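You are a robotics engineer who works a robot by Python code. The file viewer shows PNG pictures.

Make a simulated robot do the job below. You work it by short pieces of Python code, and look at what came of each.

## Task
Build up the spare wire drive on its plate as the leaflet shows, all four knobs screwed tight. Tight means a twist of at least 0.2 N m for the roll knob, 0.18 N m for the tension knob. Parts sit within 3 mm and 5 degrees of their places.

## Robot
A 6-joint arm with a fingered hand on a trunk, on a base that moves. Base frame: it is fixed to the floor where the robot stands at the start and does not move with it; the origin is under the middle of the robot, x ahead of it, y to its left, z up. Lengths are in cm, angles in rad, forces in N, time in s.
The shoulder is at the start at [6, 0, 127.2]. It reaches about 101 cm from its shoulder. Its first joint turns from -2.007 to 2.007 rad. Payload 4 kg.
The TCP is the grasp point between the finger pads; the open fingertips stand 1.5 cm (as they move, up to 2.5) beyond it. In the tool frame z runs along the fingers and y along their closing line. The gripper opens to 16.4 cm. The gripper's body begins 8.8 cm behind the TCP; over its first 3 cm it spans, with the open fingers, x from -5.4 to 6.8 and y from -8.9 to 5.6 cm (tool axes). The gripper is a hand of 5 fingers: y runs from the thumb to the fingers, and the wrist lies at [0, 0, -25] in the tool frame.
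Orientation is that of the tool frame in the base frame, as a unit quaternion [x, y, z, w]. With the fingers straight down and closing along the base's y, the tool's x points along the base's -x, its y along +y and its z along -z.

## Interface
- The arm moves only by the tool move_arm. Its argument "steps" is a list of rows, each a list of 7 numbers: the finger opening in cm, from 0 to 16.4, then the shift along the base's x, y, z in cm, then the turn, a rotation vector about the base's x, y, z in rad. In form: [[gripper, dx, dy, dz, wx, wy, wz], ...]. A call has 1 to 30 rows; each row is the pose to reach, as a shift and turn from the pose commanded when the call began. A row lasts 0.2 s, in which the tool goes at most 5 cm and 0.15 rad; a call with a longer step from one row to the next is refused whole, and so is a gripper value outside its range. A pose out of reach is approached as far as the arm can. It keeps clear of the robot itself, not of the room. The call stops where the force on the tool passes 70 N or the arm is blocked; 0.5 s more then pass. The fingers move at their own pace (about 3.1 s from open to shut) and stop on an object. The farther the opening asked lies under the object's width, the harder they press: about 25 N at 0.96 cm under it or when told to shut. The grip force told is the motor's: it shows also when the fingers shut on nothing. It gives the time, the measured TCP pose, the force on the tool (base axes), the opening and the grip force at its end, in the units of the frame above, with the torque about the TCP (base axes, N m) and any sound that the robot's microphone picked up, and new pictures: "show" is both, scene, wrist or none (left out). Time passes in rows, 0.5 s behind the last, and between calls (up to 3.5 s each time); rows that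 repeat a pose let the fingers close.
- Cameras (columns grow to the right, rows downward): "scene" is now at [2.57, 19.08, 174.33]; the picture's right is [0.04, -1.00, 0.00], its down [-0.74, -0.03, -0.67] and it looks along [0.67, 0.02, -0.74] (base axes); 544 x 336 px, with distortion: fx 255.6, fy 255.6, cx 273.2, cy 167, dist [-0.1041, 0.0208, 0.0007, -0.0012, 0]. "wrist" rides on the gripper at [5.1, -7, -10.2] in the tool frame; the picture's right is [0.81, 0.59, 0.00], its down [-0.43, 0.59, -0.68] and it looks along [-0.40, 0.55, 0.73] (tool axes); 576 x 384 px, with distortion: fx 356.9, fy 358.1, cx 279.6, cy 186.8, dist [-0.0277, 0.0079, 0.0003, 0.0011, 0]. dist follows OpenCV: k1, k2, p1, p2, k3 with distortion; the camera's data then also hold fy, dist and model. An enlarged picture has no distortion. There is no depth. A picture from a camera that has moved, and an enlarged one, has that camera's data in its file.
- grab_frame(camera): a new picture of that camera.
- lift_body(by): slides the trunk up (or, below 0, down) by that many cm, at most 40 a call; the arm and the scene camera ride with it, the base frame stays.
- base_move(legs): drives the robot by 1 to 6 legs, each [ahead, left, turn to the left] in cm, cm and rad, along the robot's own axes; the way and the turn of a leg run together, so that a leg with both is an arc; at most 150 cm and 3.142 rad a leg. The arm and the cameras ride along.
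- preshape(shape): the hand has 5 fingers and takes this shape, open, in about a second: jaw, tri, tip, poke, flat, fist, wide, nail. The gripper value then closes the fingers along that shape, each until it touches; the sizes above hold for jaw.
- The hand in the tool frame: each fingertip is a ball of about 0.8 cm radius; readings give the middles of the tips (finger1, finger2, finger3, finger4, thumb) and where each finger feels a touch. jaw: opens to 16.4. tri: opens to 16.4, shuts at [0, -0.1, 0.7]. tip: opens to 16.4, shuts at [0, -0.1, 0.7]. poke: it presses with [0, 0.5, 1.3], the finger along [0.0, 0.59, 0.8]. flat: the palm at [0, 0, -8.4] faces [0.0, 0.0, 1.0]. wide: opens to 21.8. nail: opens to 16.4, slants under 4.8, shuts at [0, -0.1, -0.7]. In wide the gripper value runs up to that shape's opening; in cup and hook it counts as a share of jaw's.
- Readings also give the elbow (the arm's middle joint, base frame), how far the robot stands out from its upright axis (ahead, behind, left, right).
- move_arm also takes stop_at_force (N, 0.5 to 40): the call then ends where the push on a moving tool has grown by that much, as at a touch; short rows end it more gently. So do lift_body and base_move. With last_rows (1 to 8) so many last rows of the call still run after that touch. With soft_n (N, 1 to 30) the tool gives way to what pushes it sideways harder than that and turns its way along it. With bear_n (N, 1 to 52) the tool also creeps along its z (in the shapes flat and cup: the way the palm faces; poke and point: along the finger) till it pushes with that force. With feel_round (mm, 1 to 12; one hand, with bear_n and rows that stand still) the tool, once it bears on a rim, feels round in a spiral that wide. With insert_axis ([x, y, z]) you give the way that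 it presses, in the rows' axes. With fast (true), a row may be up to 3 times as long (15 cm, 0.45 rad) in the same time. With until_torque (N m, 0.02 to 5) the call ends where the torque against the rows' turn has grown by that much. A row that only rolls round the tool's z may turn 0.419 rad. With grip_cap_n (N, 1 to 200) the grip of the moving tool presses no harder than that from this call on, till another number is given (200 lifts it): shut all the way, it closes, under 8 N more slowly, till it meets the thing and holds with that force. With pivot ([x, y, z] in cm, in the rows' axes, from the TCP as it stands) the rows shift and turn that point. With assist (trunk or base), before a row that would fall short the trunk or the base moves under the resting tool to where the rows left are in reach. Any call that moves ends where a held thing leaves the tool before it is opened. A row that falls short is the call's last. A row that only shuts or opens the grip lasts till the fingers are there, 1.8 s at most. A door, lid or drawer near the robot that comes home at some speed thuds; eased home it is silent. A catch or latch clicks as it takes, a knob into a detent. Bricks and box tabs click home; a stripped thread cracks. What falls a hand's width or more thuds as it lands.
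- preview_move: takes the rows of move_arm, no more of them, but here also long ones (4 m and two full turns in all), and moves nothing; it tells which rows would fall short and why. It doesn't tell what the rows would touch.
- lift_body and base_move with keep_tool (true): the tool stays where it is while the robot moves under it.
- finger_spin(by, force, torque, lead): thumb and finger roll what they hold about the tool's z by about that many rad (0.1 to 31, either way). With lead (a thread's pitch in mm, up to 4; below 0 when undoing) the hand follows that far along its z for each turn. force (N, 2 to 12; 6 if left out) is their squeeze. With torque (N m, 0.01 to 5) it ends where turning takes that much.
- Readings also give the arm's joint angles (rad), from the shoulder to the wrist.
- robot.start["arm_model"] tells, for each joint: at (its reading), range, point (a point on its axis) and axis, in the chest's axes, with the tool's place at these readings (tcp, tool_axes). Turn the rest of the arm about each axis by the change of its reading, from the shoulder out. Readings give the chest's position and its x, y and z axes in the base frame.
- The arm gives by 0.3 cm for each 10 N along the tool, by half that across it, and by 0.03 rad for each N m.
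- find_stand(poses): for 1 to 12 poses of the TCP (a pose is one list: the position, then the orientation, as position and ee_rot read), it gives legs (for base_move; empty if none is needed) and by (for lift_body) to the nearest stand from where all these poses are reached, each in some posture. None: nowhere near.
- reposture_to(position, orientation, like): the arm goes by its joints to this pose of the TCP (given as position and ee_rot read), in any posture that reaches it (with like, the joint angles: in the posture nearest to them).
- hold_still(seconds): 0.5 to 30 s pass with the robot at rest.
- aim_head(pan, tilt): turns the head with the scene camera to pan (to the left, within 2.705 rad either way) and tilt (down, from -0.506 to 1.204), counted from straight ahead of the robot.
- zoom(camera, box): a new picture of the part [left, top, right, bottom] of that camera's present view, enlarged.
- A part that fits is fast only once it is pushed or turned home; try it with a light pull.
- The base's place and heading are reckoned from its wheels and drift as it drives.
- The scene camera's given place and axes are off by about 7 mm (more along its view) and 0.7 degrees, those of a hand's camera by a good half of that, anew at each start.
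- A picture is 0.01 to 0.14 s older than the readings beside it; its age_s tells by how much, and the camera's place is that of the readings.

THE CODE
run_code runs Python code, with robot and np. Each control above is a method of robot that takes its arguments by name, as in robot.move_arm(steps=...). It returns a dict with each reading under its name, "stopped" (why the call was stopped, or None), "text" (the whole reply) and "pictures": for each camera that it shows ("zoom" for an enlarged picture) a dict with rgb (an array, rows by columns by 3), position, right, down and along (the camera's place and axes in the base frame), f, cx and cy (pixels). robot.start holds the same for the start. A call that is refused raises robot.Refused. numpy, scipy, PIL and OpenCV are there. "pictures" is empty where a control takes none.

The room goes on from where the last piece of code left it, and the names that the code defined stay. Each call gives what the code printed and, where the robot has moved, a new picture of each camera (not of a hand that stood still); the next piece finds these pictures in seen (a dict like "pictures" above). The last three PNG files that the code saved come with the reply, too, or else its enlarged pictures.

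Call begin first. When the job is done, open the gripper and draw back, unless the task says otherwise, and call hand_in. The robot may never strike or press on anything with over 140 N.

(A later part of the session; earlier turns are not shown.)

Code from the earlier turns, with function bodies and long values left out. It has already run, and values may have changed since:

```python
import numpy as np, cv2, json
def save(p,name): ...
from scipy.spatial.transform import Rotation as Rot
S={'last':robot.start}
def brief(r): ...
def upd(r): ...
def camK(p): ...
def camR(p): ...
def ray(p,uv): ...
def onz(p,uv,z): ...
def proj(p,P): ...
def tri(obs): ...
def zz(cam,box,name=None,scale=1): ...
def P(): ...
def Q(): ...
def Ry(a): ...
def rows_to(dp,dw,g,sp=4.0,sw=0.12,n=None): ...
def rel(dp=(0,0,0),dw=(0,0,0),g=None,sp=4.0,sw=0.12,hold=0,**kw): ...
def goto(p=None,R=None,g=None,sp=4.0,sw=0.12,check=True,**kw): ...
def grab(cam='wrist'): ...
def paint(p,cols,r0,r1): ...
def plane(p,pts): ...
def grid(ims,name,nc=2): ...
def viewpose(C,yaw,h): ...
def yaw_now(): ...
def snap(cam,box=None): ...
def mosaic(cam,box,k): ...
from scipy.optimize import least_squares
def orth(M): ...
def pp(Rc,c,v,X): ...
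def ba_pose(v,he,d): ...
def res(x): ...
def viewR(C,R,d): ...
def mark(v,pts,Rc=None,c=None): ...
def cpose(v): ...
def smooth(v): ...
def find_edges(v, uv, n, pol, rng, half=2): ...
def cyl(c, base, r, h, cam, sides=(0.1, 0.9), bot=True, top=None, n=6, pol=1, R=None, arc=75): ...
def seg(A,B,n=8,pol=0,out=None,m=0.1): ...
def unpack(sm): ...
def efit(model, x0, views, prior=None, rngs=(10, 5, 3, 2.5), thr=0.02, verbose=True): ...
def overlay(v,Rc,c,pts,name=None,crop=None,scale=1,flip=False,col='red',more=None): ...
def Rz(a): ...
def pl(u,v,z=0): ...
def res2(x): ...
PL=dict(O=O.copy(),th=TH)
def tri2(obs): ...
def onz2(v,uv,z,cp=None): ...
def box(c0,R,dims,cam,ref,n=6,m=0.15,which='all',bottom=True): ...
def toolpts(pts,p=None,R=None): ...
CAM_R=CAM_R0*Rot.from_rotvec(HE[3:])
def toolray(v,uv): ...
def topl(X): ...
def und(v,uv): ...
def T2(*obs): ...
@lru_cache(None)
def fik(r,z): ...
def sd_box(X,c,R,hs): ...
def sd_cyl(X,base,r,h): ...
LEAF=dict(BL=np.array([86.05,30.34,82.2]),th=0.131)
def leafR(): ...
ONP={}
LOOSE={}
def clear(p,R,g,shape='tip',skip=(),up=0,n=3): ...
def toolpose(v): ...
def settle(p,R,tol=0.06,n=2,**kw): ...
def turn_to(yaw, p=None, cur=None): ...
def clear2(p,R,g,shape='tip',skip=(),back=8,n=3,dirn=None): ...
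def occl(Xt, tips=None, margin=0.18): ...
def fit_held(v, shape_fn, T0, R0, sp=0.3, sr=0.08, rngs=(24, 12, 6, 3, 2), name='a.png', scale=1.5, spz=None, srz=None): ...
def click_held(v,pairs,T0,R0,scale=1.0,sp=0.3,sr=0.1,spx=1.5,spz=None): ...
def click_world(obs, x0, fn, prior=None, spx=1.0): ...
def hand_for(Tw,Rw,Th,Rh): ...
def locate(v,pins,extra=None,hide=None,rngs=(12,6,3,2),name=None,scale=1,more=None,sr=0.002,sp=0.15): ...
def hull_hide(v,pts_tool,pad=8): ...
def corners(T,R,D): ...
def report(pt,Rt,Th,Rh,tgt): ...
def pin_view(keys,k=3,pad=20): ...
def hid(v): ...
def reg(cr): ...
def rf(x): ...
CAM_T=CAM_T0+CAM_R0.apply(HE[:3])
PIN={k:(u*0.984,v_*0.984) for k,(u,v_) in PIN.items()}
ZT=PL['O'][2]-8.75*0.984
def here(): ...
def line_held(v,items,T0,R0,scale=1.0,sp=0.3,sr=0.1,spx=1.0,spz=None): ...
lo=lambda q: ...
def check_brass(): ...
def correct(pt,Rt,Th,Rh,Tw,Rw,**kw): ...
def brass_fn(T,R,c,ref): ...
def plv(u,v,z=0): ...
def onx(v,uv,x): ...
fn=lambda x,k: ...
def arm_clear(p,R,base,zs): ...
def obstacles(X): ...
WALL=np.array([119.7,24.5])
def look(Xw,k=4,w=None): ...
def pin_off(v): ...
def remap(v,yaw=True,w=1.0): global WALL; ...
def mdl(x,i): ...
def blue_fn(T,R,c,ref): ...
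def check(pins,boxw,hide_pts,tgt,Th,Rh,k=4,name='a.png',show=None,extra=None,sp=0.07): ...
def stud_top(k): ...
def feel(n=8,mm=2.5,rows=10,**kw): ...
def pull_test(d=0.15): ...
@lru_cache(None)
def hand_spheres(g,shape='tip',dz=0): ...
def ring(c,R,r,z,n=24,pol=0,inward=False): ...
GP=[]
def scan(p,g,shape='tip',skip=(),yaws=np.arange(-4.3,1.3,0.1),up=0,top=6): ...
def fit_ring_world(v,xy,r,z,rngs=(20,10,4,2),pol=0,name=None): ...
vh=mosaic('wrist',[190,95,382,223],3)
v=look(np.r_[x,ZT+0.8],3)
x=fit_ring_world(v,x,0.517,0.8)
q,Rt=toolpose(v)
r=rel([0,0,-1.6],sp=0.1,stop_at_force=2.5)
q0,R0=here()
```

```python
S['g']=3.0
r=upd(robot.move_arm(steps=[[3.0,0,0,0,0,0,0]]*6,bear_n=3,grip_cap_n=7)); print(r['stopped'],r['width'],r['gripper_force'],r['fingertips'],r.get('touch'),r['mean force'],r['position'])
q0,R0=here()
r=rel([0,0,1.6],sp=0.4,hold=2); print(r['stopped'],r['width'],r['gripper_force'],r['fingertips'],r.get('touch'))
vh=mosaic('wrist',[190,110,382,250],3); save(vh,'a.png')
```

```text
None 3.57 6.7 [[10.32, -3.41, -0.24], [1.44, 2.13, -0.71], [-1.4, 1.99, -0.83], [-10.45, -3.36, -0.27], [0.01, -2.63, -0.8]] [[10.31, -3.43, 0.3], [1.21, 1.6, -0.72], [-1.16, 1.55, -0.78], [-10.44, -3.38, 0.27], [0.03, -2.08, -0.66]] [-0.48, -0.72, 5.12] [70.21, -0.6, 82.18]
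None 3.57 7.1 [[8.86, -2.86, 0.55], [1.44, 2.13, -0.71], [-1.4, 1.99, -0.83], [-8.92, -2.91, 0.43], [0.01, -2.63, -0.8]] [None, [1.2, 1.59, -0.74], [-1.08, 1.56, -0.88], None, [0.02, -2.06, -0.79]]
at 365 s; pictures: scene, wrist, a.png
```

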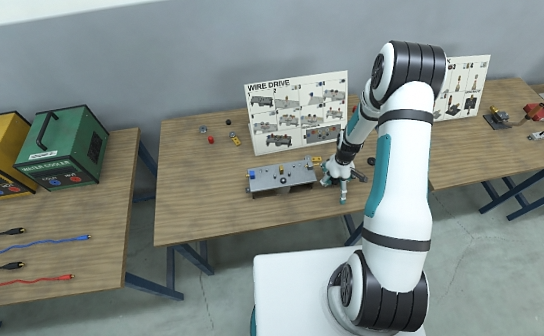

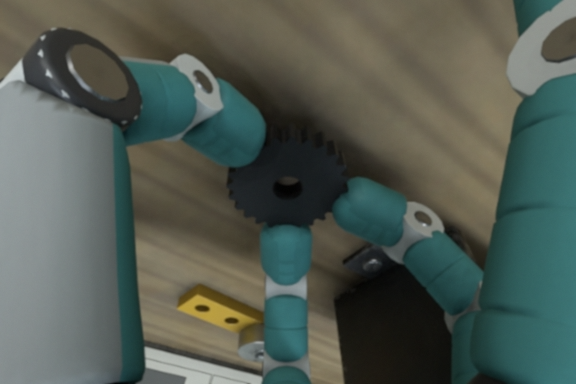

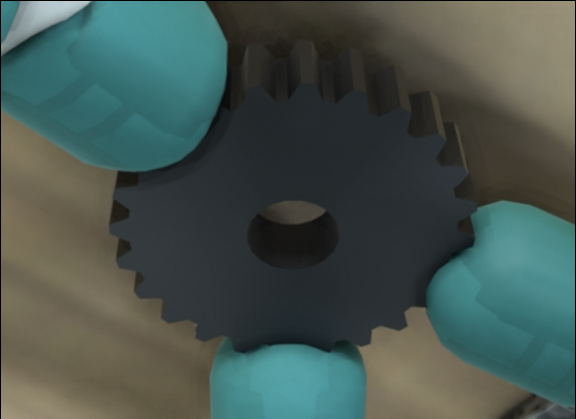

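```python
def disc_held(v,rings,T0,R0=np.diag([-1.,1,-1]),sp=0.3,spz=0.05,sr=0.08):
    # rings: list of (r,z,[pixels]) on circles about the part's axis
    Rc=CAM_R.as_matrix()
    def pose(x): return T0+x[:3],Rot.from_rotvec([x[3],x[4],0]).as_matrix()@R0
    def rf(x):
        T,R=pose(x); out=[]
        for r_,z_,us in rings:
            for u in us:
                d=R.T@Rc@np.array([(u[0]-v['cx'])/v['f'],(u[1]-v['cy'])/v['f'],1]); o=R.T@(CAM_T-T); q=o+d*(z_-o[2])/d[2]; out.append((np.hypot(q[0],q[1])-r_)/0.02)
        return np.r_[out,x[:3]/[sp,sp,spz],x[3:]/sr]
    s=least_squares(rf,np.zeros(5)); print('dx',s.x,'sd',np.sqrt(np.diag(np.linalg.inv(s.jac.T@s.jac))),'res',np.round(s.fun[:-5]*0.02,2)); return pose(s.x)
T0=np.array([0,0,q0[2]-ZT]); print(T0)
Th,Rh=disc_held(vh,[(2.1,0.8,[(110,228),(117,263),(136,295),(163,319),(199,338),(367,344),(405,328),(477,208),(467,173),(348,88),(303,84),(258,87),(114,193)]),(2.1,0,[(303,40),(256,44),(351,48),(430,90),(458,123)]),(0.517,0.8,[(247,236),(339,234),(293,200),(293,269)]),(0.517,0,[(293,225)])],T0,spz=0.1)
def gear_fn(T,R,c,ref): return ring(T,R,0.517,0.8,n=32)
def disc_pts(T,R,r,h): return np.array([s[0] for z in(0,h) for s in ring(T,R,r,z,n=16)])
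def upright(Th,Rh,yaw,Tw):
    R=Ry(yaw); zw=R.apply(Rh[:,2]); ax=np.cross(zw,[0,0,1]); R=Rot.from_rotvec(ax)*R; return np.array(Tw)-R.apply(Th),R
print(Th,Rh[:,2]); 
for z in(1.2,):
    scan(pl(*PIN['shL'],z+Th[2]),4.3,'nail',skip=('plate','shL','legs'),top=5,up=2)
r=goto([69,-2,103],sp=2.5); p,R=upright(Th,Rh,-1.1,pl(*PIN['shL'],7)); r=goto(p+[0,0,4],R,sp=2.5); r=goto(p,R,sp=1.5,hold=1); print(r['touch'])
```

```text
[0.    0.    0.349]
dx [ 0.08  -0.034 -0.183 -0.005 -0.009] sd [0.017 0.023 0.028 0.007 0.008] res [-0.    0.01  0.02  0.   -0.02 -0.01  0.01 -0.   -0.01  0.   -0.01 -0.01
 -0.    0.01  0.   -0.    0.    0.03  0.02  0.01  0.02  0.01  0.03]
[ 0.08  -0.034  0.166] [ 0.009 -0.005 -1.   ]
   (0.34, -0.2, [(0.34, 'shR', 'th'), (0.35, 'pL', 'f3')])
   (0.34, -4.0, [(0.34, 'pL', 'th'), (0.37, 'pinion', 'f2')])
   (0.29, -0.3, [(0.29, 'pinion', 'th'), (0.36, 'pL', 'f3')])
   (0.26, -4.1, [(0.26, 'pinion', 'f2'), (0.38, 'pL', 'th')])
   (0.22, -0.4, [(0.22, 'pinion', 'th'), (0.44, 'pL', 'f3')])
[None, [1.17, 1.53, -0.61], [-1.11, 1.42, -0.63], None, [0.02, -2.07, -0.72]]
at 371 s; pictures: scene, wrist
```

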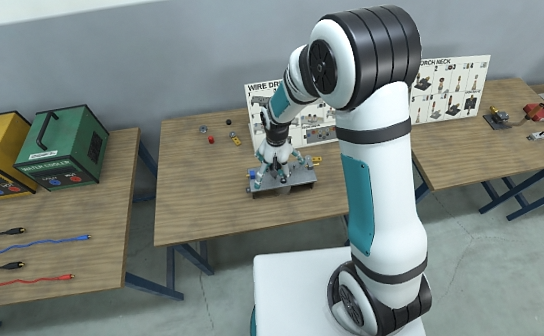

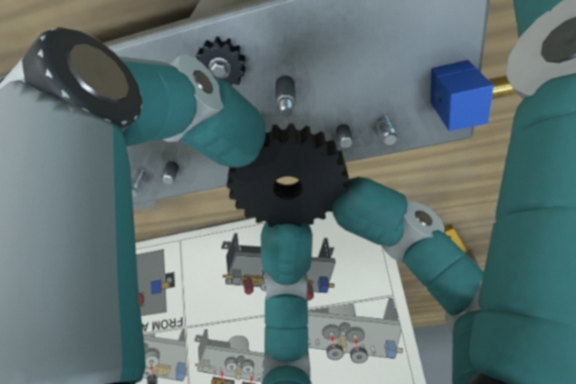

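```python
wv=snap('wrist'); a=np.radians(54); er=np.array([np.cos(a),np.sin(a),0]); et=np.array([np.sin(a),-np.cos(a),0])
for nm,uv,off in [('tip',(362,205),0),('dip',(423,218),0.8)]:
    d=toolray(wv,uv); t=(off-CAM_T@et)/(d@et); q=CAM_T+t*d; print(nm,q@er,q[2])
print(fik(2.55,-0.8))
def obstacles(X):
    Rp=Rz(PL['th']); o={'table':X[:,2]-ZT,'wall':((WALL[0]-0.091*(X[:,1]-WALL[1]))-X[:,0])*0.996}
    o['plate']=sd_box(X,pl(1,0,-0.5),Rp,[4.9,12.4,0.5]); o['legs']=sd_box(X,pl(1,0,-4.5),Rp,[4.7,12.0,4.2]); o['outlet']=sd_box(X,pl(1.88,-11.0,1.3),Rp,[1.02,0.92,1.3]); o['tube']=sd_box(X,pl(1.88,-11.6,1.4),Rp,[.33,2.7,.33])
    o['pinion']=np.minimum(sd_cyl(X,pl(-1.97,0,0),1.3,0.8),sd_cyl(X,pl(-1.97,0,0),0.4,1.12))
    for k,(r,h) in dict(shL=(.5,1.97),shR=(.5,1.97),pL=(.4,1.25),pR=(.4,1.25),sL=(.4,1.74),sR=(.4,1.74)).items():
        o[k]=sd_cyl(X,pl(*PIN[k]),r,h)
        if k[:2]=='sh': o[k]=np.minimum(o[k],sd_cyl(X,pl(*PIN[k]),.3,2.78))
    Rl=leafR(); o['leaflet']=sd_box(X,LEAF['BL']+Rl@[0.2,-21.1,14.7],Rl,[0.3,21.1,14.8])
    o['leafbase']=sd_box(X,LEAF['BL']+Rz(LEAF['th'])@[9.7,-21.1,-0.2],Rz(LEAF['th']),[9.7,21.1,0.3])
    q=(X-LEAF['BL'])@Rz(LEAF['th']); o['prop']=np.max([q[:,1]+8.2,-34.8-q[:,1],(q[:,0]-18.25)*0.962+q[:,2]*0.272,(q[:,2]*0.5-q[:,0]*0.866),q[:,2]-21.5],0)
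    for k,q in ONP.items(): o[k]=sd_cyl(X,pl(*q[1:4]),q[4],q[5]) if q[0]=='cyl' else sd_box(X,pl(q[1],q[2],q[3]+q[6]/2),Rp,np.array(q[4:7])/2)
    for k,q in LOOSE.items(): o[k]=sd_cyl(X,np.array([q[0],q[1],ZT]),q[2],q[3])
    return o
for y in np.r_[-1.3:0.11:0.1,-4.2:-3.8:0.1]: print(round(y,2),clear(pl(*PIN['shL'],1.2+Th[2]),Ry(y),4.3,'nail',skip=('shL','legs'),up=2,n=4))
```

```text
tip 2.9271696567741086 -0.4479966456302833
dip 4.70636960359272 -1.2866065336637025
[[ 4.4   -9.   ]
 [ 6.645 -4.42 ]
 [ 4.568 -1.541]
 [ 2.55  -0.8  ]]
-1.3 [(-0.16, 'brass', 'f3'), (0.07, 'plate', 'f4'), (0.49, 'pL', 'f2'), (0.5, 'sL', 'f2')]
-1.2 [(0.07, 'plate', 'f4'), (0.18, 'brass', 'f3'), (0.4, 'sL', 'f2'), (0.65, 'pL', 'f2')]
-1.1 [(0.07, 'plate', 'f4'), (0.2, 'tube', 'f4'), (0.33, 'outlet', 'f4'), (0.43, 'sL', 'f2')]
-1.0 [(-0.13, 'tube', 'f4'), (0.07, 'plate', 'f4'), (0.47, 'outlet', 'f4'), (0.51, 'sR', 'f4')]
-0.9 [(-0.5, 'sR', 'f4'), (0.07, 'plate', 'f4'), (0.18, 'pR', 'f4'), (0.36, 'tube', 'f4')]
-0.8 [(-0.66, 'sR', 'f4'), (-0.52, 'pR', 'f4'), (0.07, 'plate', 'f4'), (0.36, 'pinion', 'th')]
-0.7 [(-0.44, 'pR', 'f4'), (0.07, 'plate', 'f4'), (0.27, 'pinion', 'th'), (0.31, 'sR', 'f4')]
-0.6 [(0.07, 'plate', 'f4'), (0.25, 'pinion', 'th'), (0.3, 'pR', 'f4'), (0.84, 'pL', 'f3')]
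-0.5 [(0.07, 'plate', 'f4'), (0.25, 'pinion', 'th'), (0.62, 'pL', 'f3'), (1.12, 'pR', 'f4')]
-0.4 [(0.26, 'pinion', 'th'), (0.26, 'plate', 'f4'), (0.47, 'pL', 'f3'), (1.31, 'shR', 'th')]
-0.3 [(0.34, 'pinion', 'th'), (0.39, 'pL', 'f3'), (0.71, 'plate', 'f4'), (0.84, 'shR', 'th')]
-0.2 [(0.35, 'shR', 'th'), (0.37, 'pL', 'f3'), (0.48, 'pinion', 'th'), (0.91, 'sL', 'f3')]
-0.1 [(-0.12, 'shR', 'th'), (0.43, 'pL', 'f3'), (0.57, 'pinion', 'th'), (0.62, 'sL', 'f3')]
0.0 [(-0.52, 'shR', 'th'), (0.36, 'brass', 'th'), (0.44, 'sL', 'f3'), (0.55, 'pL', 'f3')]
0.1 [(-0.67, 'shR', 'th'), (0.03, 'brass', 'th'), (0.4, 'sL', 'f3'), (0.74, 'pL', 'f3')]
-4.2 [(0.07, 'plate', 'f4'), (0.25, 'pinion', 'f2'), (0.51, 'pL', 'th'), (0.94, 'blue', 'f4')]
-4.1 [(0.07, 'plate', 'f4'), (0.31, 'pinion', 'f2'), (0.4, 'pL', 'th'), (0.98, 'shR', 'f2')]
-4.0 [(0.07, 'plate', 'f4'), (0.37, 'pL', 'th'), (0.43, 'pinion', 'f2'), (0.49, 'shR', 'f2')]
-3.9 [(0.02, 'shR', 'f2'), (0.07, 'plate', 'f4'), (0.4, 'pL', 'th'), (0.57, 'pinion', 'f2')]
-3.8 [(-0.42, 'shR', 'f2'), (0.3, 'plate', 'f4'), (0.44, 'brass', 'f2'), (0.48, 'sL', 'th')]
at 371 s; pictures: none, as the robot has not moved
```

```python
p,R=upright(Th,Rh,-0.3,pl(*PIN['shL'],7)); r=goto(p,R); p,R=upright(Th,Rh,-0.3,pl(*PIN['shL'],5.2)); r=goto(p,R,sp=1,hold=1)
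vh=mosaic('wrist',[216,135,360,231],4)
Th,Rh=fit_held(vh,gear_fn,Th,Rh,sp=0.1,spz=0.005,sr=0.003,rngs=(10,4,2),name='b.png',scale=1)
pt,Rt,v=check(['shL','shR','pL','pR'],[120,0,400,150],disc_pts(Th,Rh,2.15,0.8),PIN['shL'],Th,Rh,k=3)
```

```text
edges used [20] of [32] rms 0.49098896539209536
held dx [ 0.008 -0.028 -0.001 -0.001 -0.001 -0.   ] sd [0.005 0.006 0.005 0.003 0.003 0.003]
edges used [31] of [54] rms 0.4085281720759769
locate dx [-0.139  0.035 -0.071  0.     0.001 -0.001] sd [0.015 0.009 0.021 0.002 0.002 0.001]
part at (plate axes) [-0.07   2.739  5.179] off [-0.07   0.033] rot [-0.    0.   -0.39]
at 374 s; pictures: scene, wrist, b.png, a.png
```

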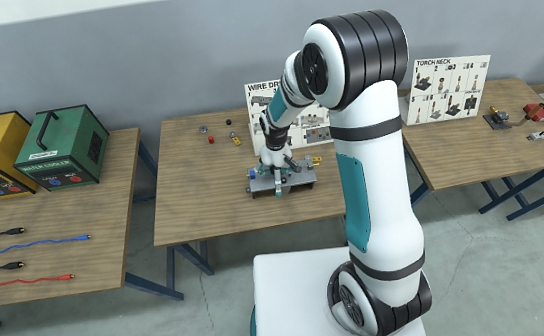

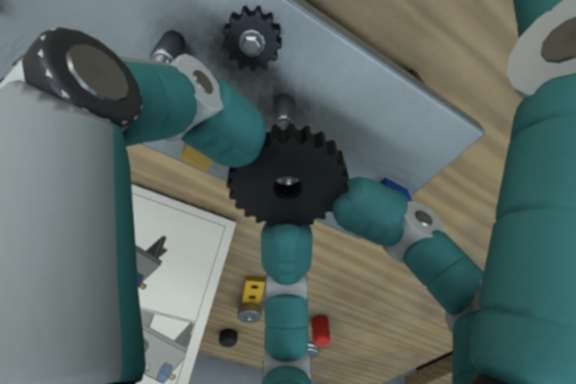

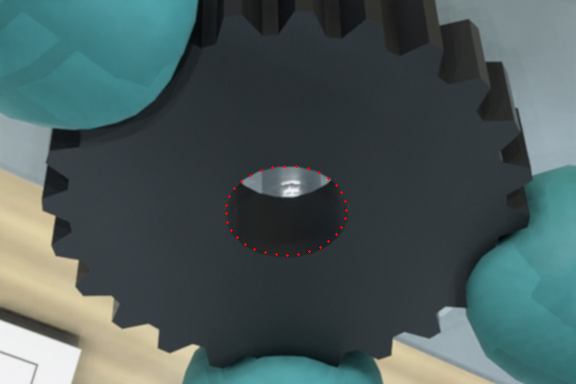

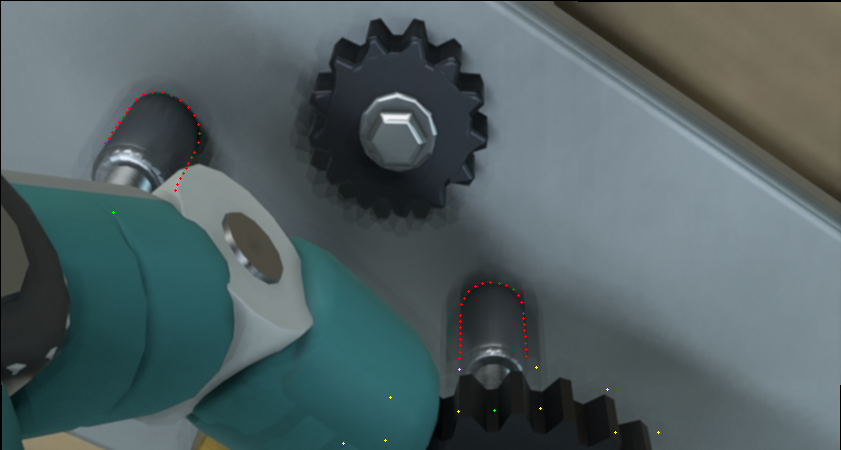

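```python
def shift_to(pt,Rt,Th,Tw,**kw): return rel(np.array(Tw)-(pt+Rt.apply(Th)),**kw)
r=shift_to(pt,Rt,Th,pl(*PIN['shL'],3.3),sp=0.6,hold=1)
r=rel([0,0,-1.15],sp=0.15,stop_at_force=2,hold=1); brief(r)
v=mosaic('wrist',[130,10,350,220],4)
pt,Rt=locate(v,['shR'],name='a.png',more=lambda pt,Rt:[(ring(pl(*PIN['shL']),np.eye(3),0.23,2.775,n=12),'lime'),(ring(pt+Rt.apply(Th),Rt.as_matrix()@Rh,0.517,0.8),'yellow')],sp=0.06); report(pt,Rt,Th,Rh,PIN['shL']);
```

```text
{'stopped': None, 'time_s': 377.1, 'position': [69.88, 23.32, 92.97], 'ee_rot': [0.15, 0.989, -0.001, -0.005], 'force': [0.2, 0.1, -1.6], 'wrist_torque': [-0.01, 0.02, -0.02], 'width': 3.62, 'gripper_force': 6.5, 'joint angles': [-0.3, 0.674, 0.0, 2.009, 0.002, 0.468, -0.984]}
edges used [5] of [5] rms 0.5051254359054232
locate dx [-0.069  0.052 -0.038  0.     0.    -0.   ] sd [0.03  0.009 0.053 0.002 0.002 0.002]
part at (plate axes) [0.026 2.752 2.325] off [0.026 0.046] rot [ 0.002 -0.002 -0.39 ]
at 377 s; pictures: scene, wrist, a.png
```

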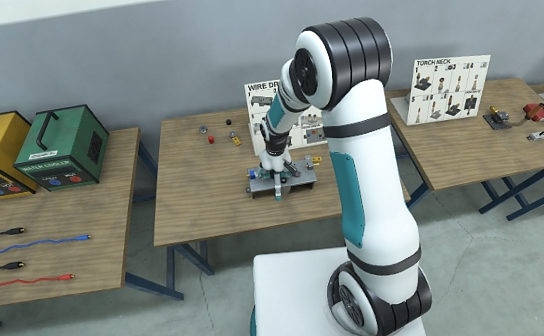

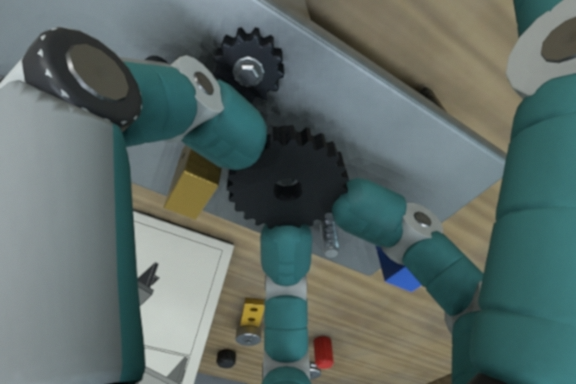

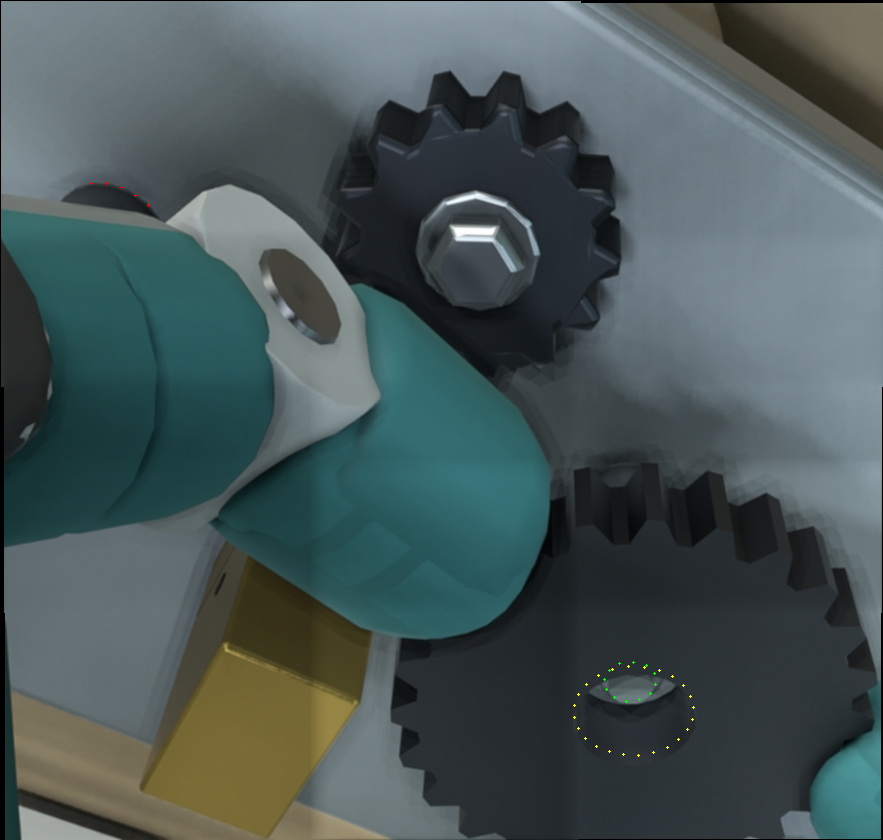

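```python
r=rel(plv(-0.03,-0.05,-1.15),sp=0.07,stop_at_force=2.0); brief(r); print(r.get('touch'),r.get('heard')); q,Rt=here(); print(topl(q+Rt.apply(Th)))
save(mosaic('wrist',[190,110,382,250],3),'a.png')
```

```text
STOPPED stopped in row 9: the force on the tool changed by as much as was asked; the commanded pose now lies on the row's line, as far along as the tool got
{'stopped': "stopped in row 9: the force on the tool changed by as much as was asked; the commanded pose now lies on the row's line, as far along as the tool got", 'time_s': 379.4, 'position': [69.57, 23.28, 92.49], 'ee_rot': [0.15, 0.989, -0.001, -0.005], 'force': [0.5, 0.9, 1.1], 'wrist_torque': [-0.01, -0.01, -0.04], 'width': 3.58, 'gripper_force': 6.7, 'joint angles': [-0.298, 0.682, 0.0, 2.009, 0.002, 0.457, -0.986]}
[None, [1.28, 1.63, -0.76], [-1.09, 1.45, -0.83], None, [0.0, -2.09, -0.84]] None
[-0.09   2.654  1.864]
at 379 s; pictures: scene, wrist, a.png
```

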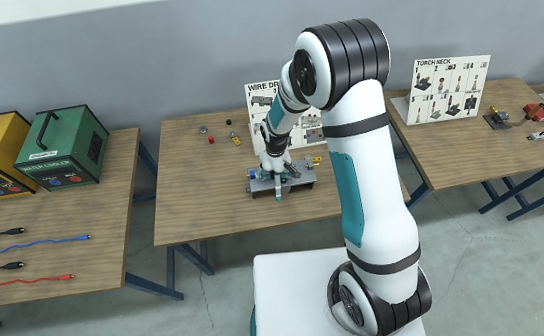

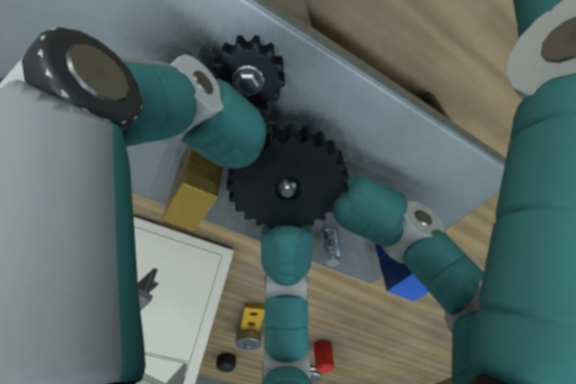

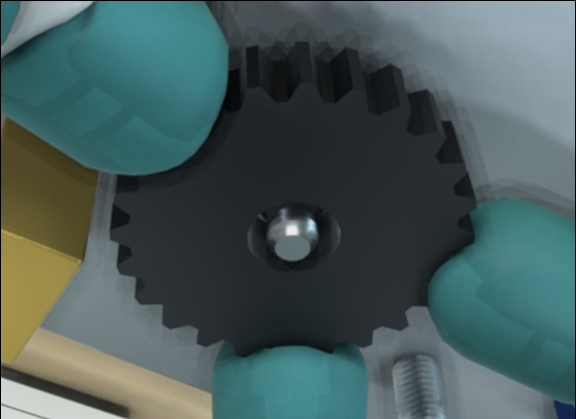

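```python
r=rel(plv(0.085,0.045,0.03),hold=1)
r=rel([0,0,-0.8],sp=0.06,stop_at_force=2.5); brief(r); print(r.get('touch'),r.get('heard')); q,Rt=here(); print(topl(q+Rt.apply(Th)))
save(mosaic('wrist',[190,110,382,250],3),'a.png')
```

```text
{'stopped': None, 'time_s': 383.0, 'position': [69.74, 23.35, 91.78], 'ee_rot': [0.15, 0.989, -0.001, -0.005], 'force': [-0.7, 0.1, 0.2], 'wrist_torque': [0.03, -0.01, 0.01], 'width': 3.58, 'gripper_force': 6.5, 'joint angles': [-0.3, 0.703, 0.0, 1.998, 0.002, 0.449, -0.984]}
[None, [1.12, 1.6, -0.79], [-1.06, 1.46, -0.67], None, [0.06, -2.05, -0.89]] None
[0.008 2.732 1.101]
at 383 s; pictures: scene, wrist, a.png
```

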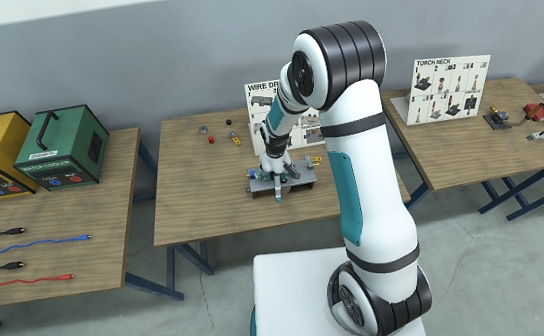

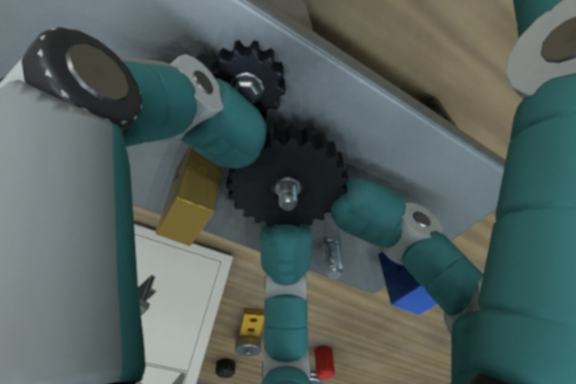

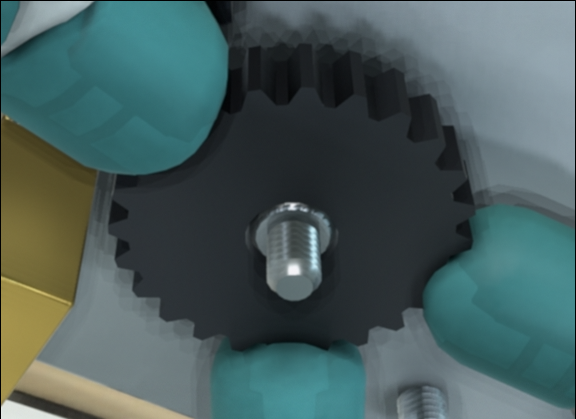

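```python
r=rel([0,0,-0.25],sp=0.06,stop_at_force=2.0); print(r.get('touch'),r.get('heard'))
r=rel(g=4.5,hold=4); print(r['width'],r.get('touch'),r.get('heard'),r['mean force'])
r=rel([0,0,2.5],sp=0.8,hold=1); print(r.get('heard'))
v=mosaic('wrist',[190,30,382,200],3)
overlay(v,*cpose(v),ring(pl(*PIN['shL']),np.eye(3),2.1,0.8),'a.png',scale=1.5);
```

```text
[None, [1.16, 1.61, -0.66], [-1.28, 1.66, -0.68], None, [-0.01, -2.09, -0.69]] None
4.68 [None, None, [-2.13, 3.34, -0.26], None, None] None [-0.4, -0.88, 1.75]
None
at 388 s; pictures: scene, wrist, a.png
```

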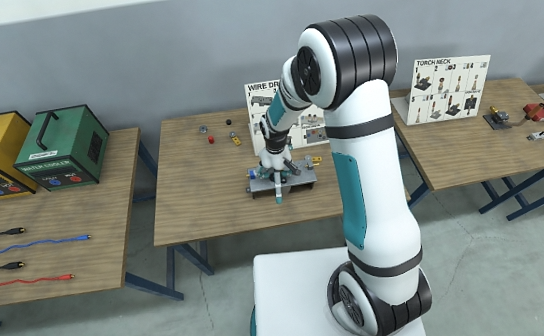

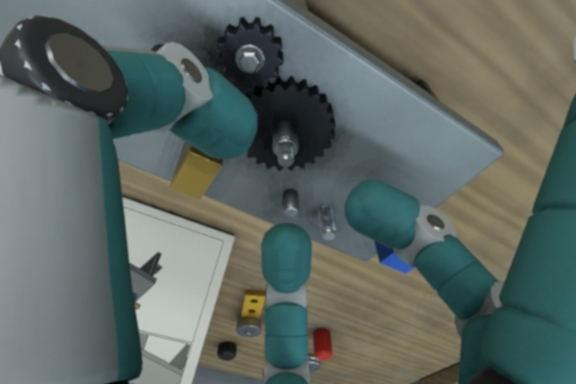

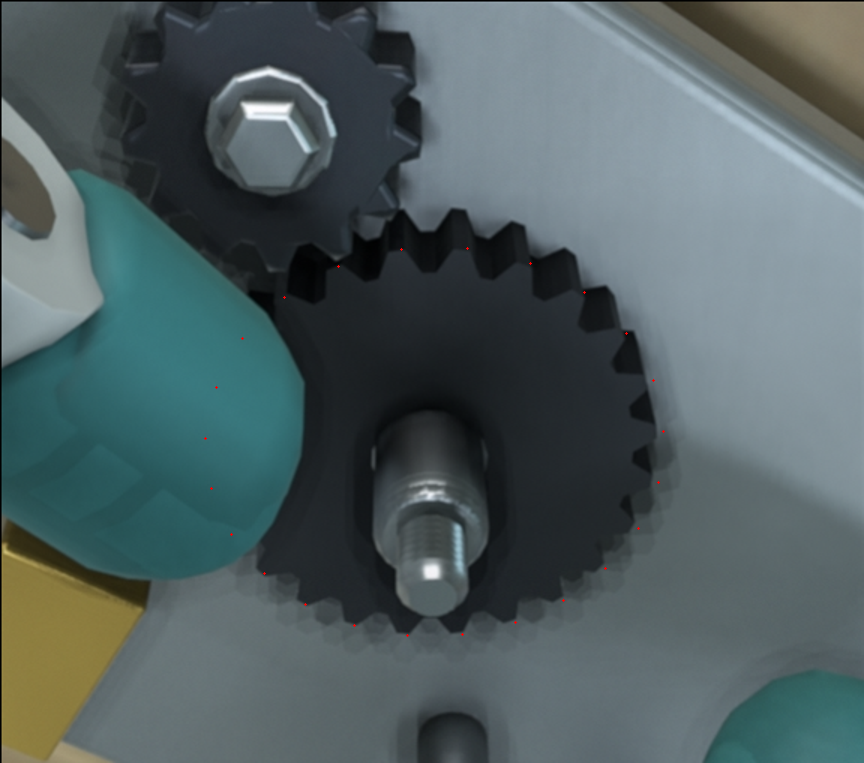

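```python
ONP['gearL']=('cyl',*PIN['shL'],0,2.1,0.8)
scan(pl(*PIN['shL'],0.8+1.5),1.5,'tip',skip=('gearL','shL','legs'),top=5,up=2)
scan(pl(*PIN['shL'],0.8+0.1),1.5,'nail',skip=('gearL','shL','legs'),top=3,up=2)
```

```text
(0.4, -1.1, [(0.4, 'pinion', 'th'), (0.43, 'brass', 'f3')])
   (0.31, -1.0, [(0.31, 'pinion', 'th'), (0.62, 'sR', 'f4')])
   (0.3, -0.1, [(0.3, 'pinion', 'th'), (0.45, 'brass', 'th')])
   (0.3, -3.8, [(0.3, 'brass', 'f2'), (0.36, 'pinion', 'f2')])
   (0.28, -3.9, [(0.28, 'pinion', 'f2'), (0.51, 'brass', 'f2')])
   (0.22, -0.3, [(0.22, 'pL', 'f3'), (0.23, 'pinion', 'th')])
   (0.2, -0.2, [(0.2, 'pL', 'f3'), (0.26, 'pinion', 'th')])
   (0.18, -0.1, [(0.18, 'shR', 'th'), (0.25, 'pL', 'f3')])
at 388 s; pictures: none, as the robot has not moved
```

```python
r=rel([0,0,6],sp=2); r=upd(robot.preshape(shape='tip')); r=goto(pl(*PIN['shL'],8),Ry(-1.05),g=1.6); r=rel(g=1.6,hold=2)
r=goto(pl(*PIN['shL'],4.6),Ry(-1.05),sp=1); q,Rt=settle(pl(*PIN['shL'],4.6),Ry(-1.05),n=1)
r=rel([0,0,-1.8],sp=0.4,stop_at_force=3)
r=rel([0,0,-0.9],sp=0.1,stop_at_force=3); q,Rt=here(); print(topl(q),r.get('touch'),r.get('heard'))
def press(n=8,rows=8):
    r=upd(robot.move_arm(steps=[[S['g'],0,0,0,0,0,0]]*rows,bear_n=n)); print({k:r.get(k) for k in('stopped','heard','mean force','force','touch')},topl(r['position'])); return r
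r=press(10)
```

```text
at [69.657 23.332 95.167] err [-0.007  0.038  0.071] [-0.     0.003 -0.005]
STOPPED stopped in row 7: the force on the tool changed by as much as was asked; the commanded pose now lies on the row's line, as far along as the tool got
[0.023 2.737 2.423] None None
{'stopped': None, 'heard': None, 'mean force': [-0.73, 0.8, 9.72], 'force': [0.5, 0.7, 7.3], 'touch': [None, [0.72, 1.27, 1.53], [-0.77, 1.09, 1.44], None, [0.11, -1.72, 1.42]]} [0.023 2.68  2.324]
at 400 s; pictures: scene, wrist
```

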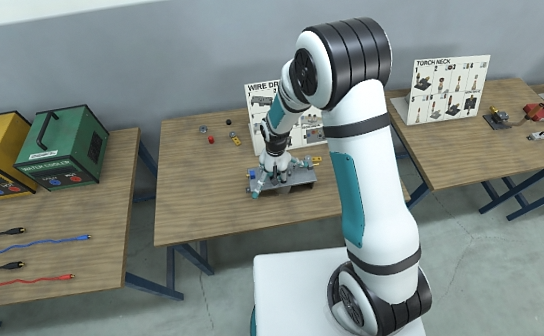

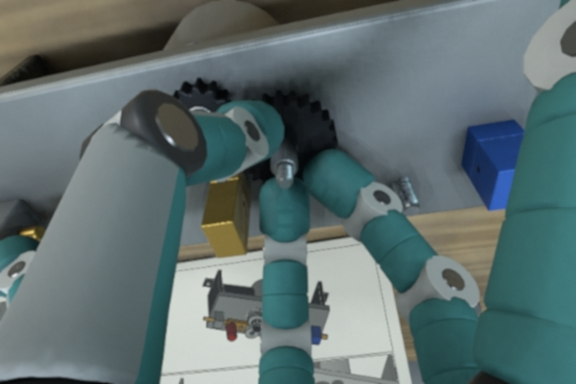

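```python
r=rel([0,0,4],sp=1); r=rel([0,0,6],sp=3)
r=upd(robot.preshape(shape='nail')); r=rel(g=4.8,hold=2)
def approach_disc(xy,yaw,r_hole,h,z1,z2,g=None):
    xy=np.array(xy,float)
    r=goto(np.r_[xy,max(P()[2],100)],Ry(yaw),g=g); r=goto(np.r_[xy,ZT+z1+4],Ry(yaw),sp=3); r=goto(np.r_[xy,ZT+z1],Ry(yaw),sp=1.5,hold=1)
    v=look(np.r_[xy,ZT+h],3); x=fit_ring_world(v,xy,r_hole,h,name='a.png'); q,Rt=toolpose(v); print('seen at',x,'moved',x-xy,'off',x-q[:2],q[2]-ZT)
    assert np.linalg.norm(x-xy)<0.45
    r=rel([*(x-q[:2]),ZT+z2-q[2]],sp=0.6,hold=1)
    v=look(np.r_[x,ZT+h],3); x=fit_ring_world(v,x,r_hole,h,name='b.png'); q,Rt=toolpose(v); print('seen at',x,'off',x-q[:2],q[2]-ZT)
    return x,q
print(clear(np.r_[GP[1],ZT+0.25],Ry(-0.6),4.8,'nail',skip=('table',),up=8))
x,q=approach_disc(GP[1],-0.6,0.517,0.8,2.5,1.2)
```

```text
[(3.15, 'blkR', 'f2'), (8.17, 'leaflet', 'f3'), (8.22, 'leafbase', 'f3')]
edges used [12] of [24] rms 0.2454896967879249
seen at [ 78.387 -19.562] moved [ 0.17  -0.175] off [ 0.103 -0.332] 2.667419323351595
edges used [16] of [24] rms 0.4178122163359693
seen at [ 78.378 -19.373] off [-0.007 -0.056] 1.2887618276138824
at 413 s; pictures: scene, wrist, a.png, b.png
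```

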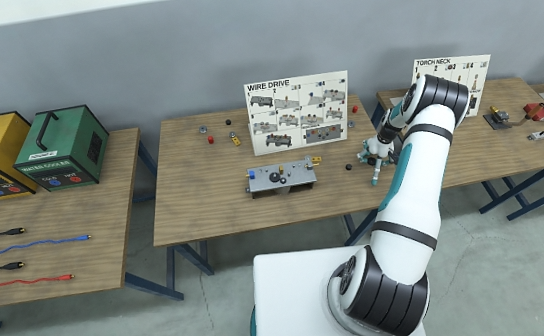

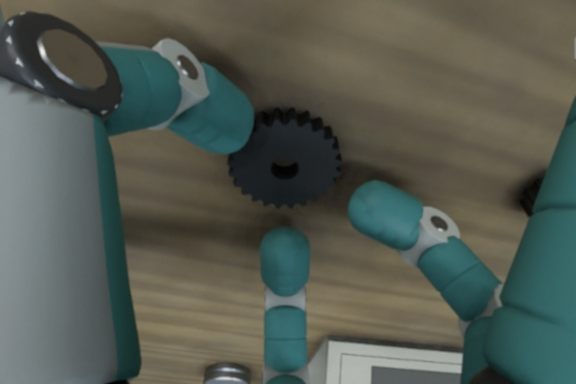

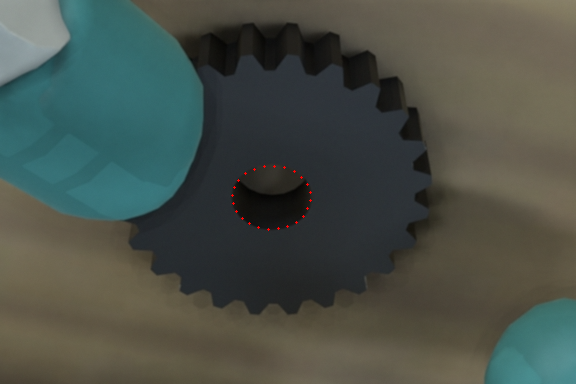

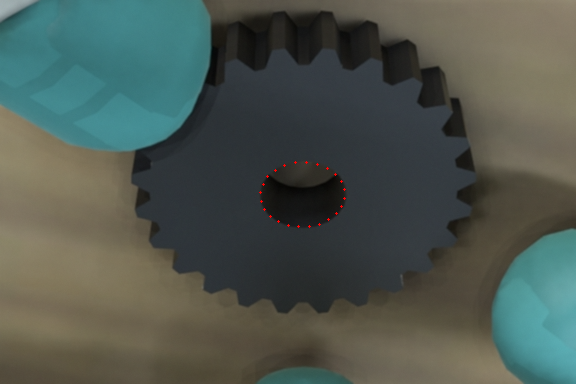

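```python
def nail_pick(x,q,g=3.0,cap=7):
    r=rel([*(x-q[:2]),-(q[2]-ZT)-0.3],sp=0.1,stop_at_force=2.5); q0,R0=here(); print('touch z',q0[2]-ZT,q0[:2]-x,r.get('touch'))
    assert q0[2]-ZT<0.45
    S['g']=g
    r=upd(robot.move_arm(steps=[[g,0,0,0,0,0,0]]*6,bear_n=3,grip_cap_n=cap)); print(r['stopped'],r['width'],r['gripper_force'],r.get('touch'),r['mean force'])
    r=rel([0,0,2.0],sp=0.4,hold=2); print(r['stopped'],r['width'],r['gripper_force'],r['fingertips'],r.get('touch')); return q0
q0=nail_pick(x,q)
vh=mosaic('wrist',[190,110,382,250],3); save(vh,'a.png')
```

```text
STOPPED stopped in row 13: the force on the tool changed by as much as was asked; the commanded pose now lies on the row's line, as far along as the tool got
touch z 0.22146398122988842 [-0.052 -0.223] [None, None, None, None, [0.2, -2.71, -0.05]]
None 3.6 7.2 [[10.43, -3.41, 0.33], [1.14, 1.63, -0.7], [-1.17, 1.66, -0.8], [-10.3, -3.43, 0.4], [0.01, -1.99, -0.81]] [-0.46, -0.75, 4.84]
None 3.61 7.7 [[9.28, -2.95, 0.32], [1.53, 2.04, -0.76], [-1.45, 2.0, -0.82], [-10.05, -3.35, 0.05], [0.03, -2.6, -0.79]] [None, [1.24, 1.53, -0.81], [-1.23, 1.67, -0.8], None, [0.0, -1.95, -0.78]]
at 420 s; pictures: scene, wrist, a.png
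```

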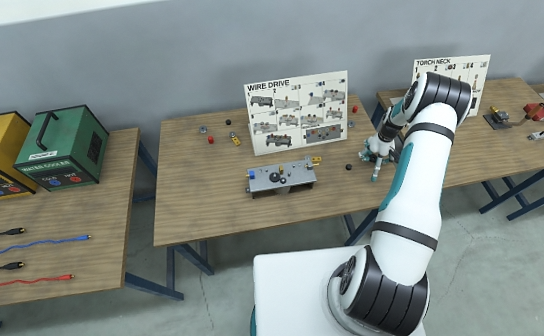

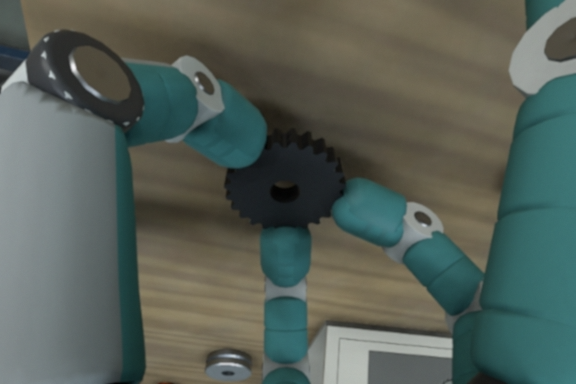

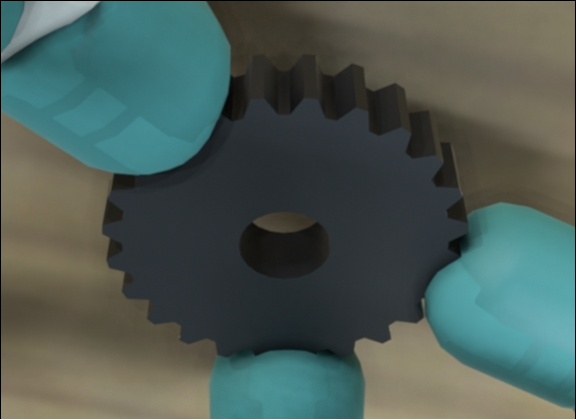

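```python
T0=np.array([0,0,0.15])
Th,Rh=disc_held(vh,[(2.1,0.8,[(102,229),(107,265),(124,297),(150,322),(182,341),(386,341),(422,320),(467,221),(462,190),(444,158),(402,129),(358,108),(309,98),(259,99)]),(2.1,0,[(309,54),(257,54),(356,63),(399,84),(431,112),(452,144)]),(0.517,0.8,[(239,246),(330,244),(284,211),(284,279)]),(0.517,0,[(284,233)])],T0,spz=0.1); print(Th,Rh[:,2])
for y in np.r_[-2.9:-2.35:0.1]: print(round(y,2),clear(pl(*PIN['shR'],1.1+Th[2]),Ry(y),4.3,'nail',skip=('shR','legs'),up=2,n=4))
yg=-2.65
r=goto([76,-16,103],sp=2.5); r=turn_to(yg,pl(*PIN['shR'],12))
p,R=upright(Th,Rh,yg,pl(*PIN['shR'],5.2)); r=goto(p+[0,0,2],R,sp=2); r=goto(p,R,sp=1,hold=1); print(r['touch'])
vh=mosaic('wrist',[216,135,360,231],4)
Th,Rh=fit_held(vh,gear_fn,Th,Rh,sp=0.1,spz=0.005,sr=0.003,rngs=(10,4,2),name='b.png',scale=1)
pt,Rt,v=check(['shL','shR','pL','pR'],[200,0,480,160],disc_pts(Th,Rh,2.15,0.8),PIN['shR'],Th,Rh,k=3)
```

```text
dx [-0.047 -0.015 -0.048  0.003  0.006] sd [0.017 0.024 0.028 0.007 0.007] res [-0.01  0.    0.01 -0.   -0.01 -0.01  0.01 -0.02  0.01  0.03 -0.02 -0.01
 -0.   -0.01  0.    0.01  0.01  0.   -0.    0.    0.01  0.    0.03  0.02
  0.02]
[-0.047 -0.015  0.102] [-0.006  0.003 -1.   ]
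-2.9 [(-0.3, 'shL', 'th'), (0.31, 'pR', 'f2'), (0.41, 'sR', 'f2'), (0.42, 'pinion', 'th')]
-2.8 [(0.17, 'shL', 'th'), (0.24, 'pR', 'f2'), (0.4, 'pinion', 'th'), (0.53, 'gearL', 'th')]
-2.7 [(0.23, 'pR', 'f2'), (0.24, 'pinion', 'th'), (0.61, 'gearL', 'th'), (0.66, 'shL', 'th')]
-2.6 [(0.13, 'pinion', 'th'), (0.28, 'pR', 'f2'), (0.28, 'plate', 'f1'), (0.71, 'gearL', 'th')]
-2.5 [(-0.08, 'plate', 'f1'), (0.08, 'pinion', 'th'), (0.42, 'pR', 'f2'), (0.87, 'gearL', 'th')]
-2.4 [(-0.1, 'plate', 'f1'), (0.08, 'pinion', 'th'), (0.53, 'pL', 'f1'), (0.65, 'pR', 'f2')]
[None, [1.2, 1.53, -0.7], [-1.09, 1.61, -0.68], None, [0.01, -2.04, -0.8]]
edges used [23] of [32] rms 0.28864219472970226
held dx [ 0.027  0.006 -0.001 -0.001 -0.001  0.   ] sd [0.005 0.005 0.005 0.003 0.003 0.003]
edges used [43] of [108] rms 0.29275926380523587
locate dx [-0.079 -0.023 -0.036 -0.     0.    -0.   ] sd [0.01  0.016 0.024 0.002 0.002 0.001]
part at (plate axes) [-0.184 -2.708  5.07 ] off [-0.184 -0.002] rot [-0.008 -0.007 -2.738]
at 429 s; pictures: scene, wrist, b.png, a.png
```

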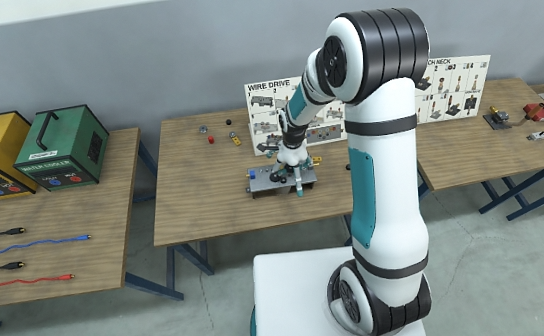

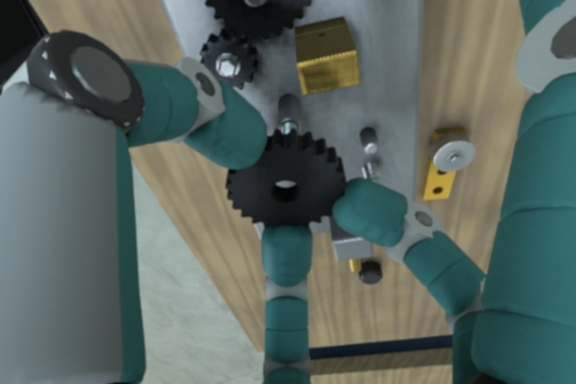

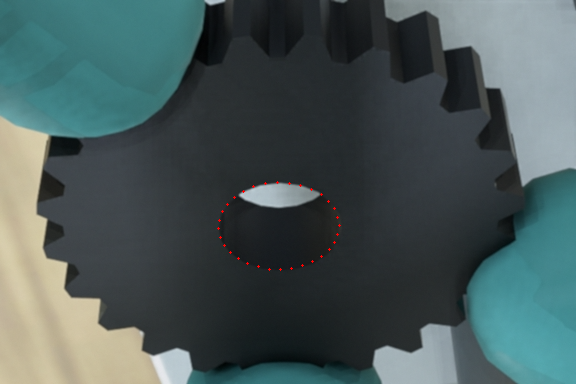

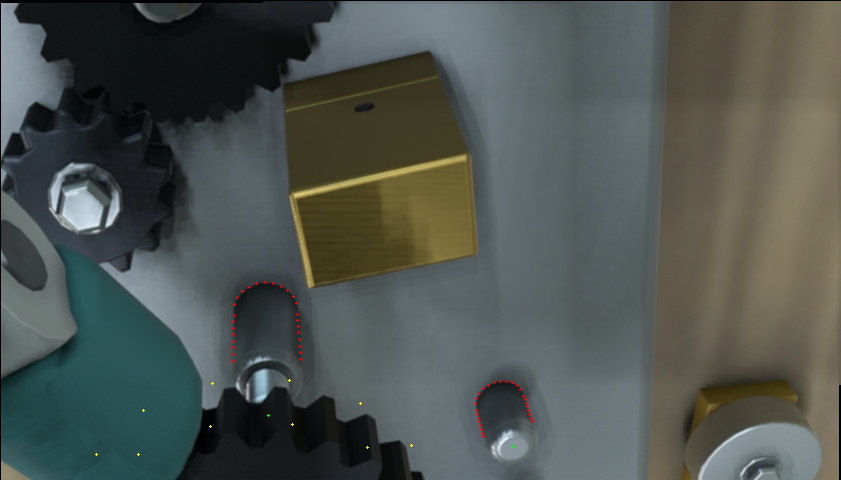

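```python
def fix(pt,Rt,Th,Rh,yaw,Tw,**kw):
    p,R=upright(Th,Rh,yaw,Tw); return rel(p-pt,(R*Rt.inv()).as_rotvec(),**kw)
yg=-2.7
r=fix(pt,Rt,Th,Rh,yg,pl(*PIN['shR'],3.3),sp=0.6,hold=1)
r=rel([0,0,-1.1],sp=0.15,stop_at_force=2,hold=1)
v=mosaic('wrist',[240,100,420,225],4)
Th,Rh=fit_held(v,gear_fn,Th,Rh,sp=0.1,spz=0.005,sr=0.003,rngs=(10,4,2),name=None)
pt,Rt=locate(v,['pR'],name='a.png',more=lambda pt,Rt:[(ring(pl(*PIN['shR']),np.eye(3),0.23,2.775,n=12),'lime'),(ring(pt+Rt.apply(Th),Rt.as_matrix()@Rh,0.517,0.8),'yellow')],sp=0.06,scale=1.3); q,_=report(pt,Rt,Th,Rh,PIN['shR']);
```

```text
edges used [16] of [32] rms 0.29957204169805385
held dx [-0.021 -0.007 -0.    -0.001  0.     0.   ] sd [0.005 0.006 0.005 0.003 0.003 0.003]
edges used [16] of [25] rms 0.5235465950931028
locate dx [-0.004 -0.133  0.105 -0.001 -0.    -0.001] sd [0.011 0.036 0.042 0.002 0.002 0.002]
part at (plate axes) [ 0.099 -2.71   2.242] off [ 0.099 -0.004] rot [ 0.    -0.004 -2.783]
at 432 s; pictures: scene, wrist, a.png
```

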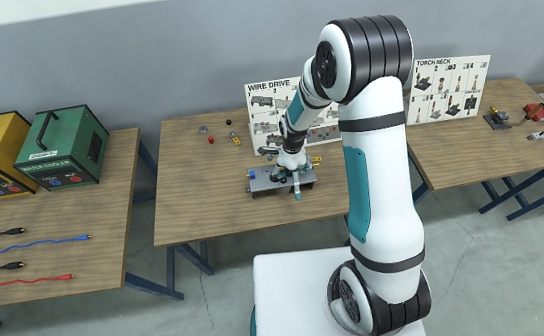

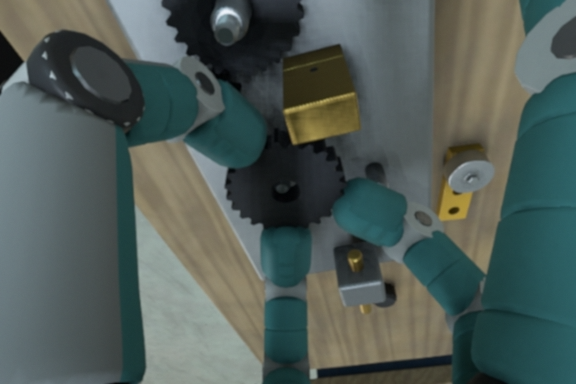

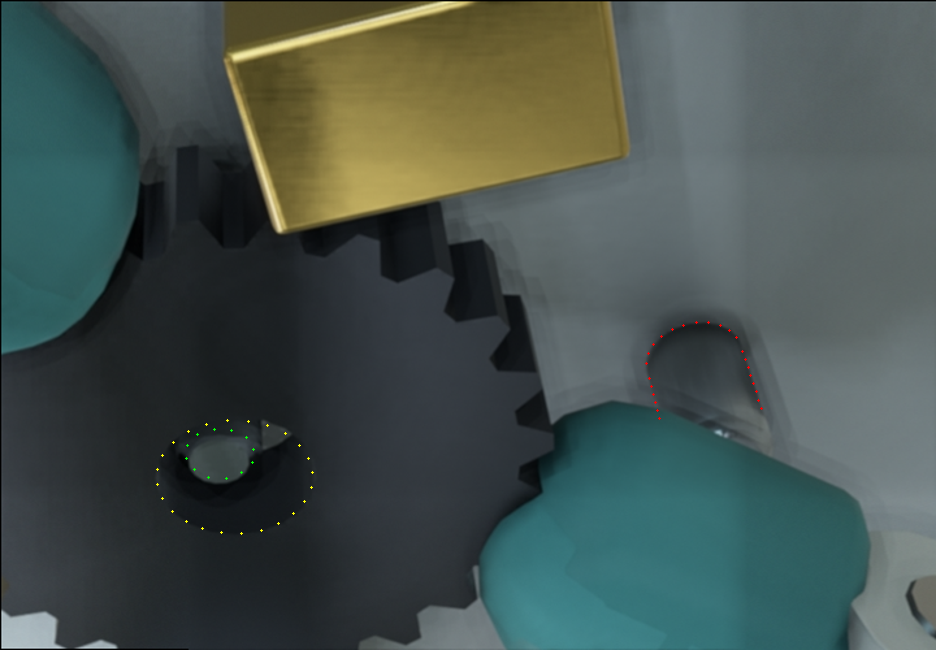

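```python
r=rel(plv(-0.1,-0.03,0),hold=1)
r=rel([0,0,-1.15],sp=0.07,stop_at_force=2.0); print(r.get('touch'),r.get('heard')); q,Rt=here(); print(topl(q+Rt.apply(Th)))
save(mosaic('wrist',[190,110,382,250],3),'a.png')
```

```text
[None, [1.12, 1.55, -0.75], [-1.12, 1.63, -0.76], None, [-0.07, -1.94, -0.73]] None
[ 0.016 -2.742  1.122]
at 436 s; pictures: scene, wrist, a.png
```

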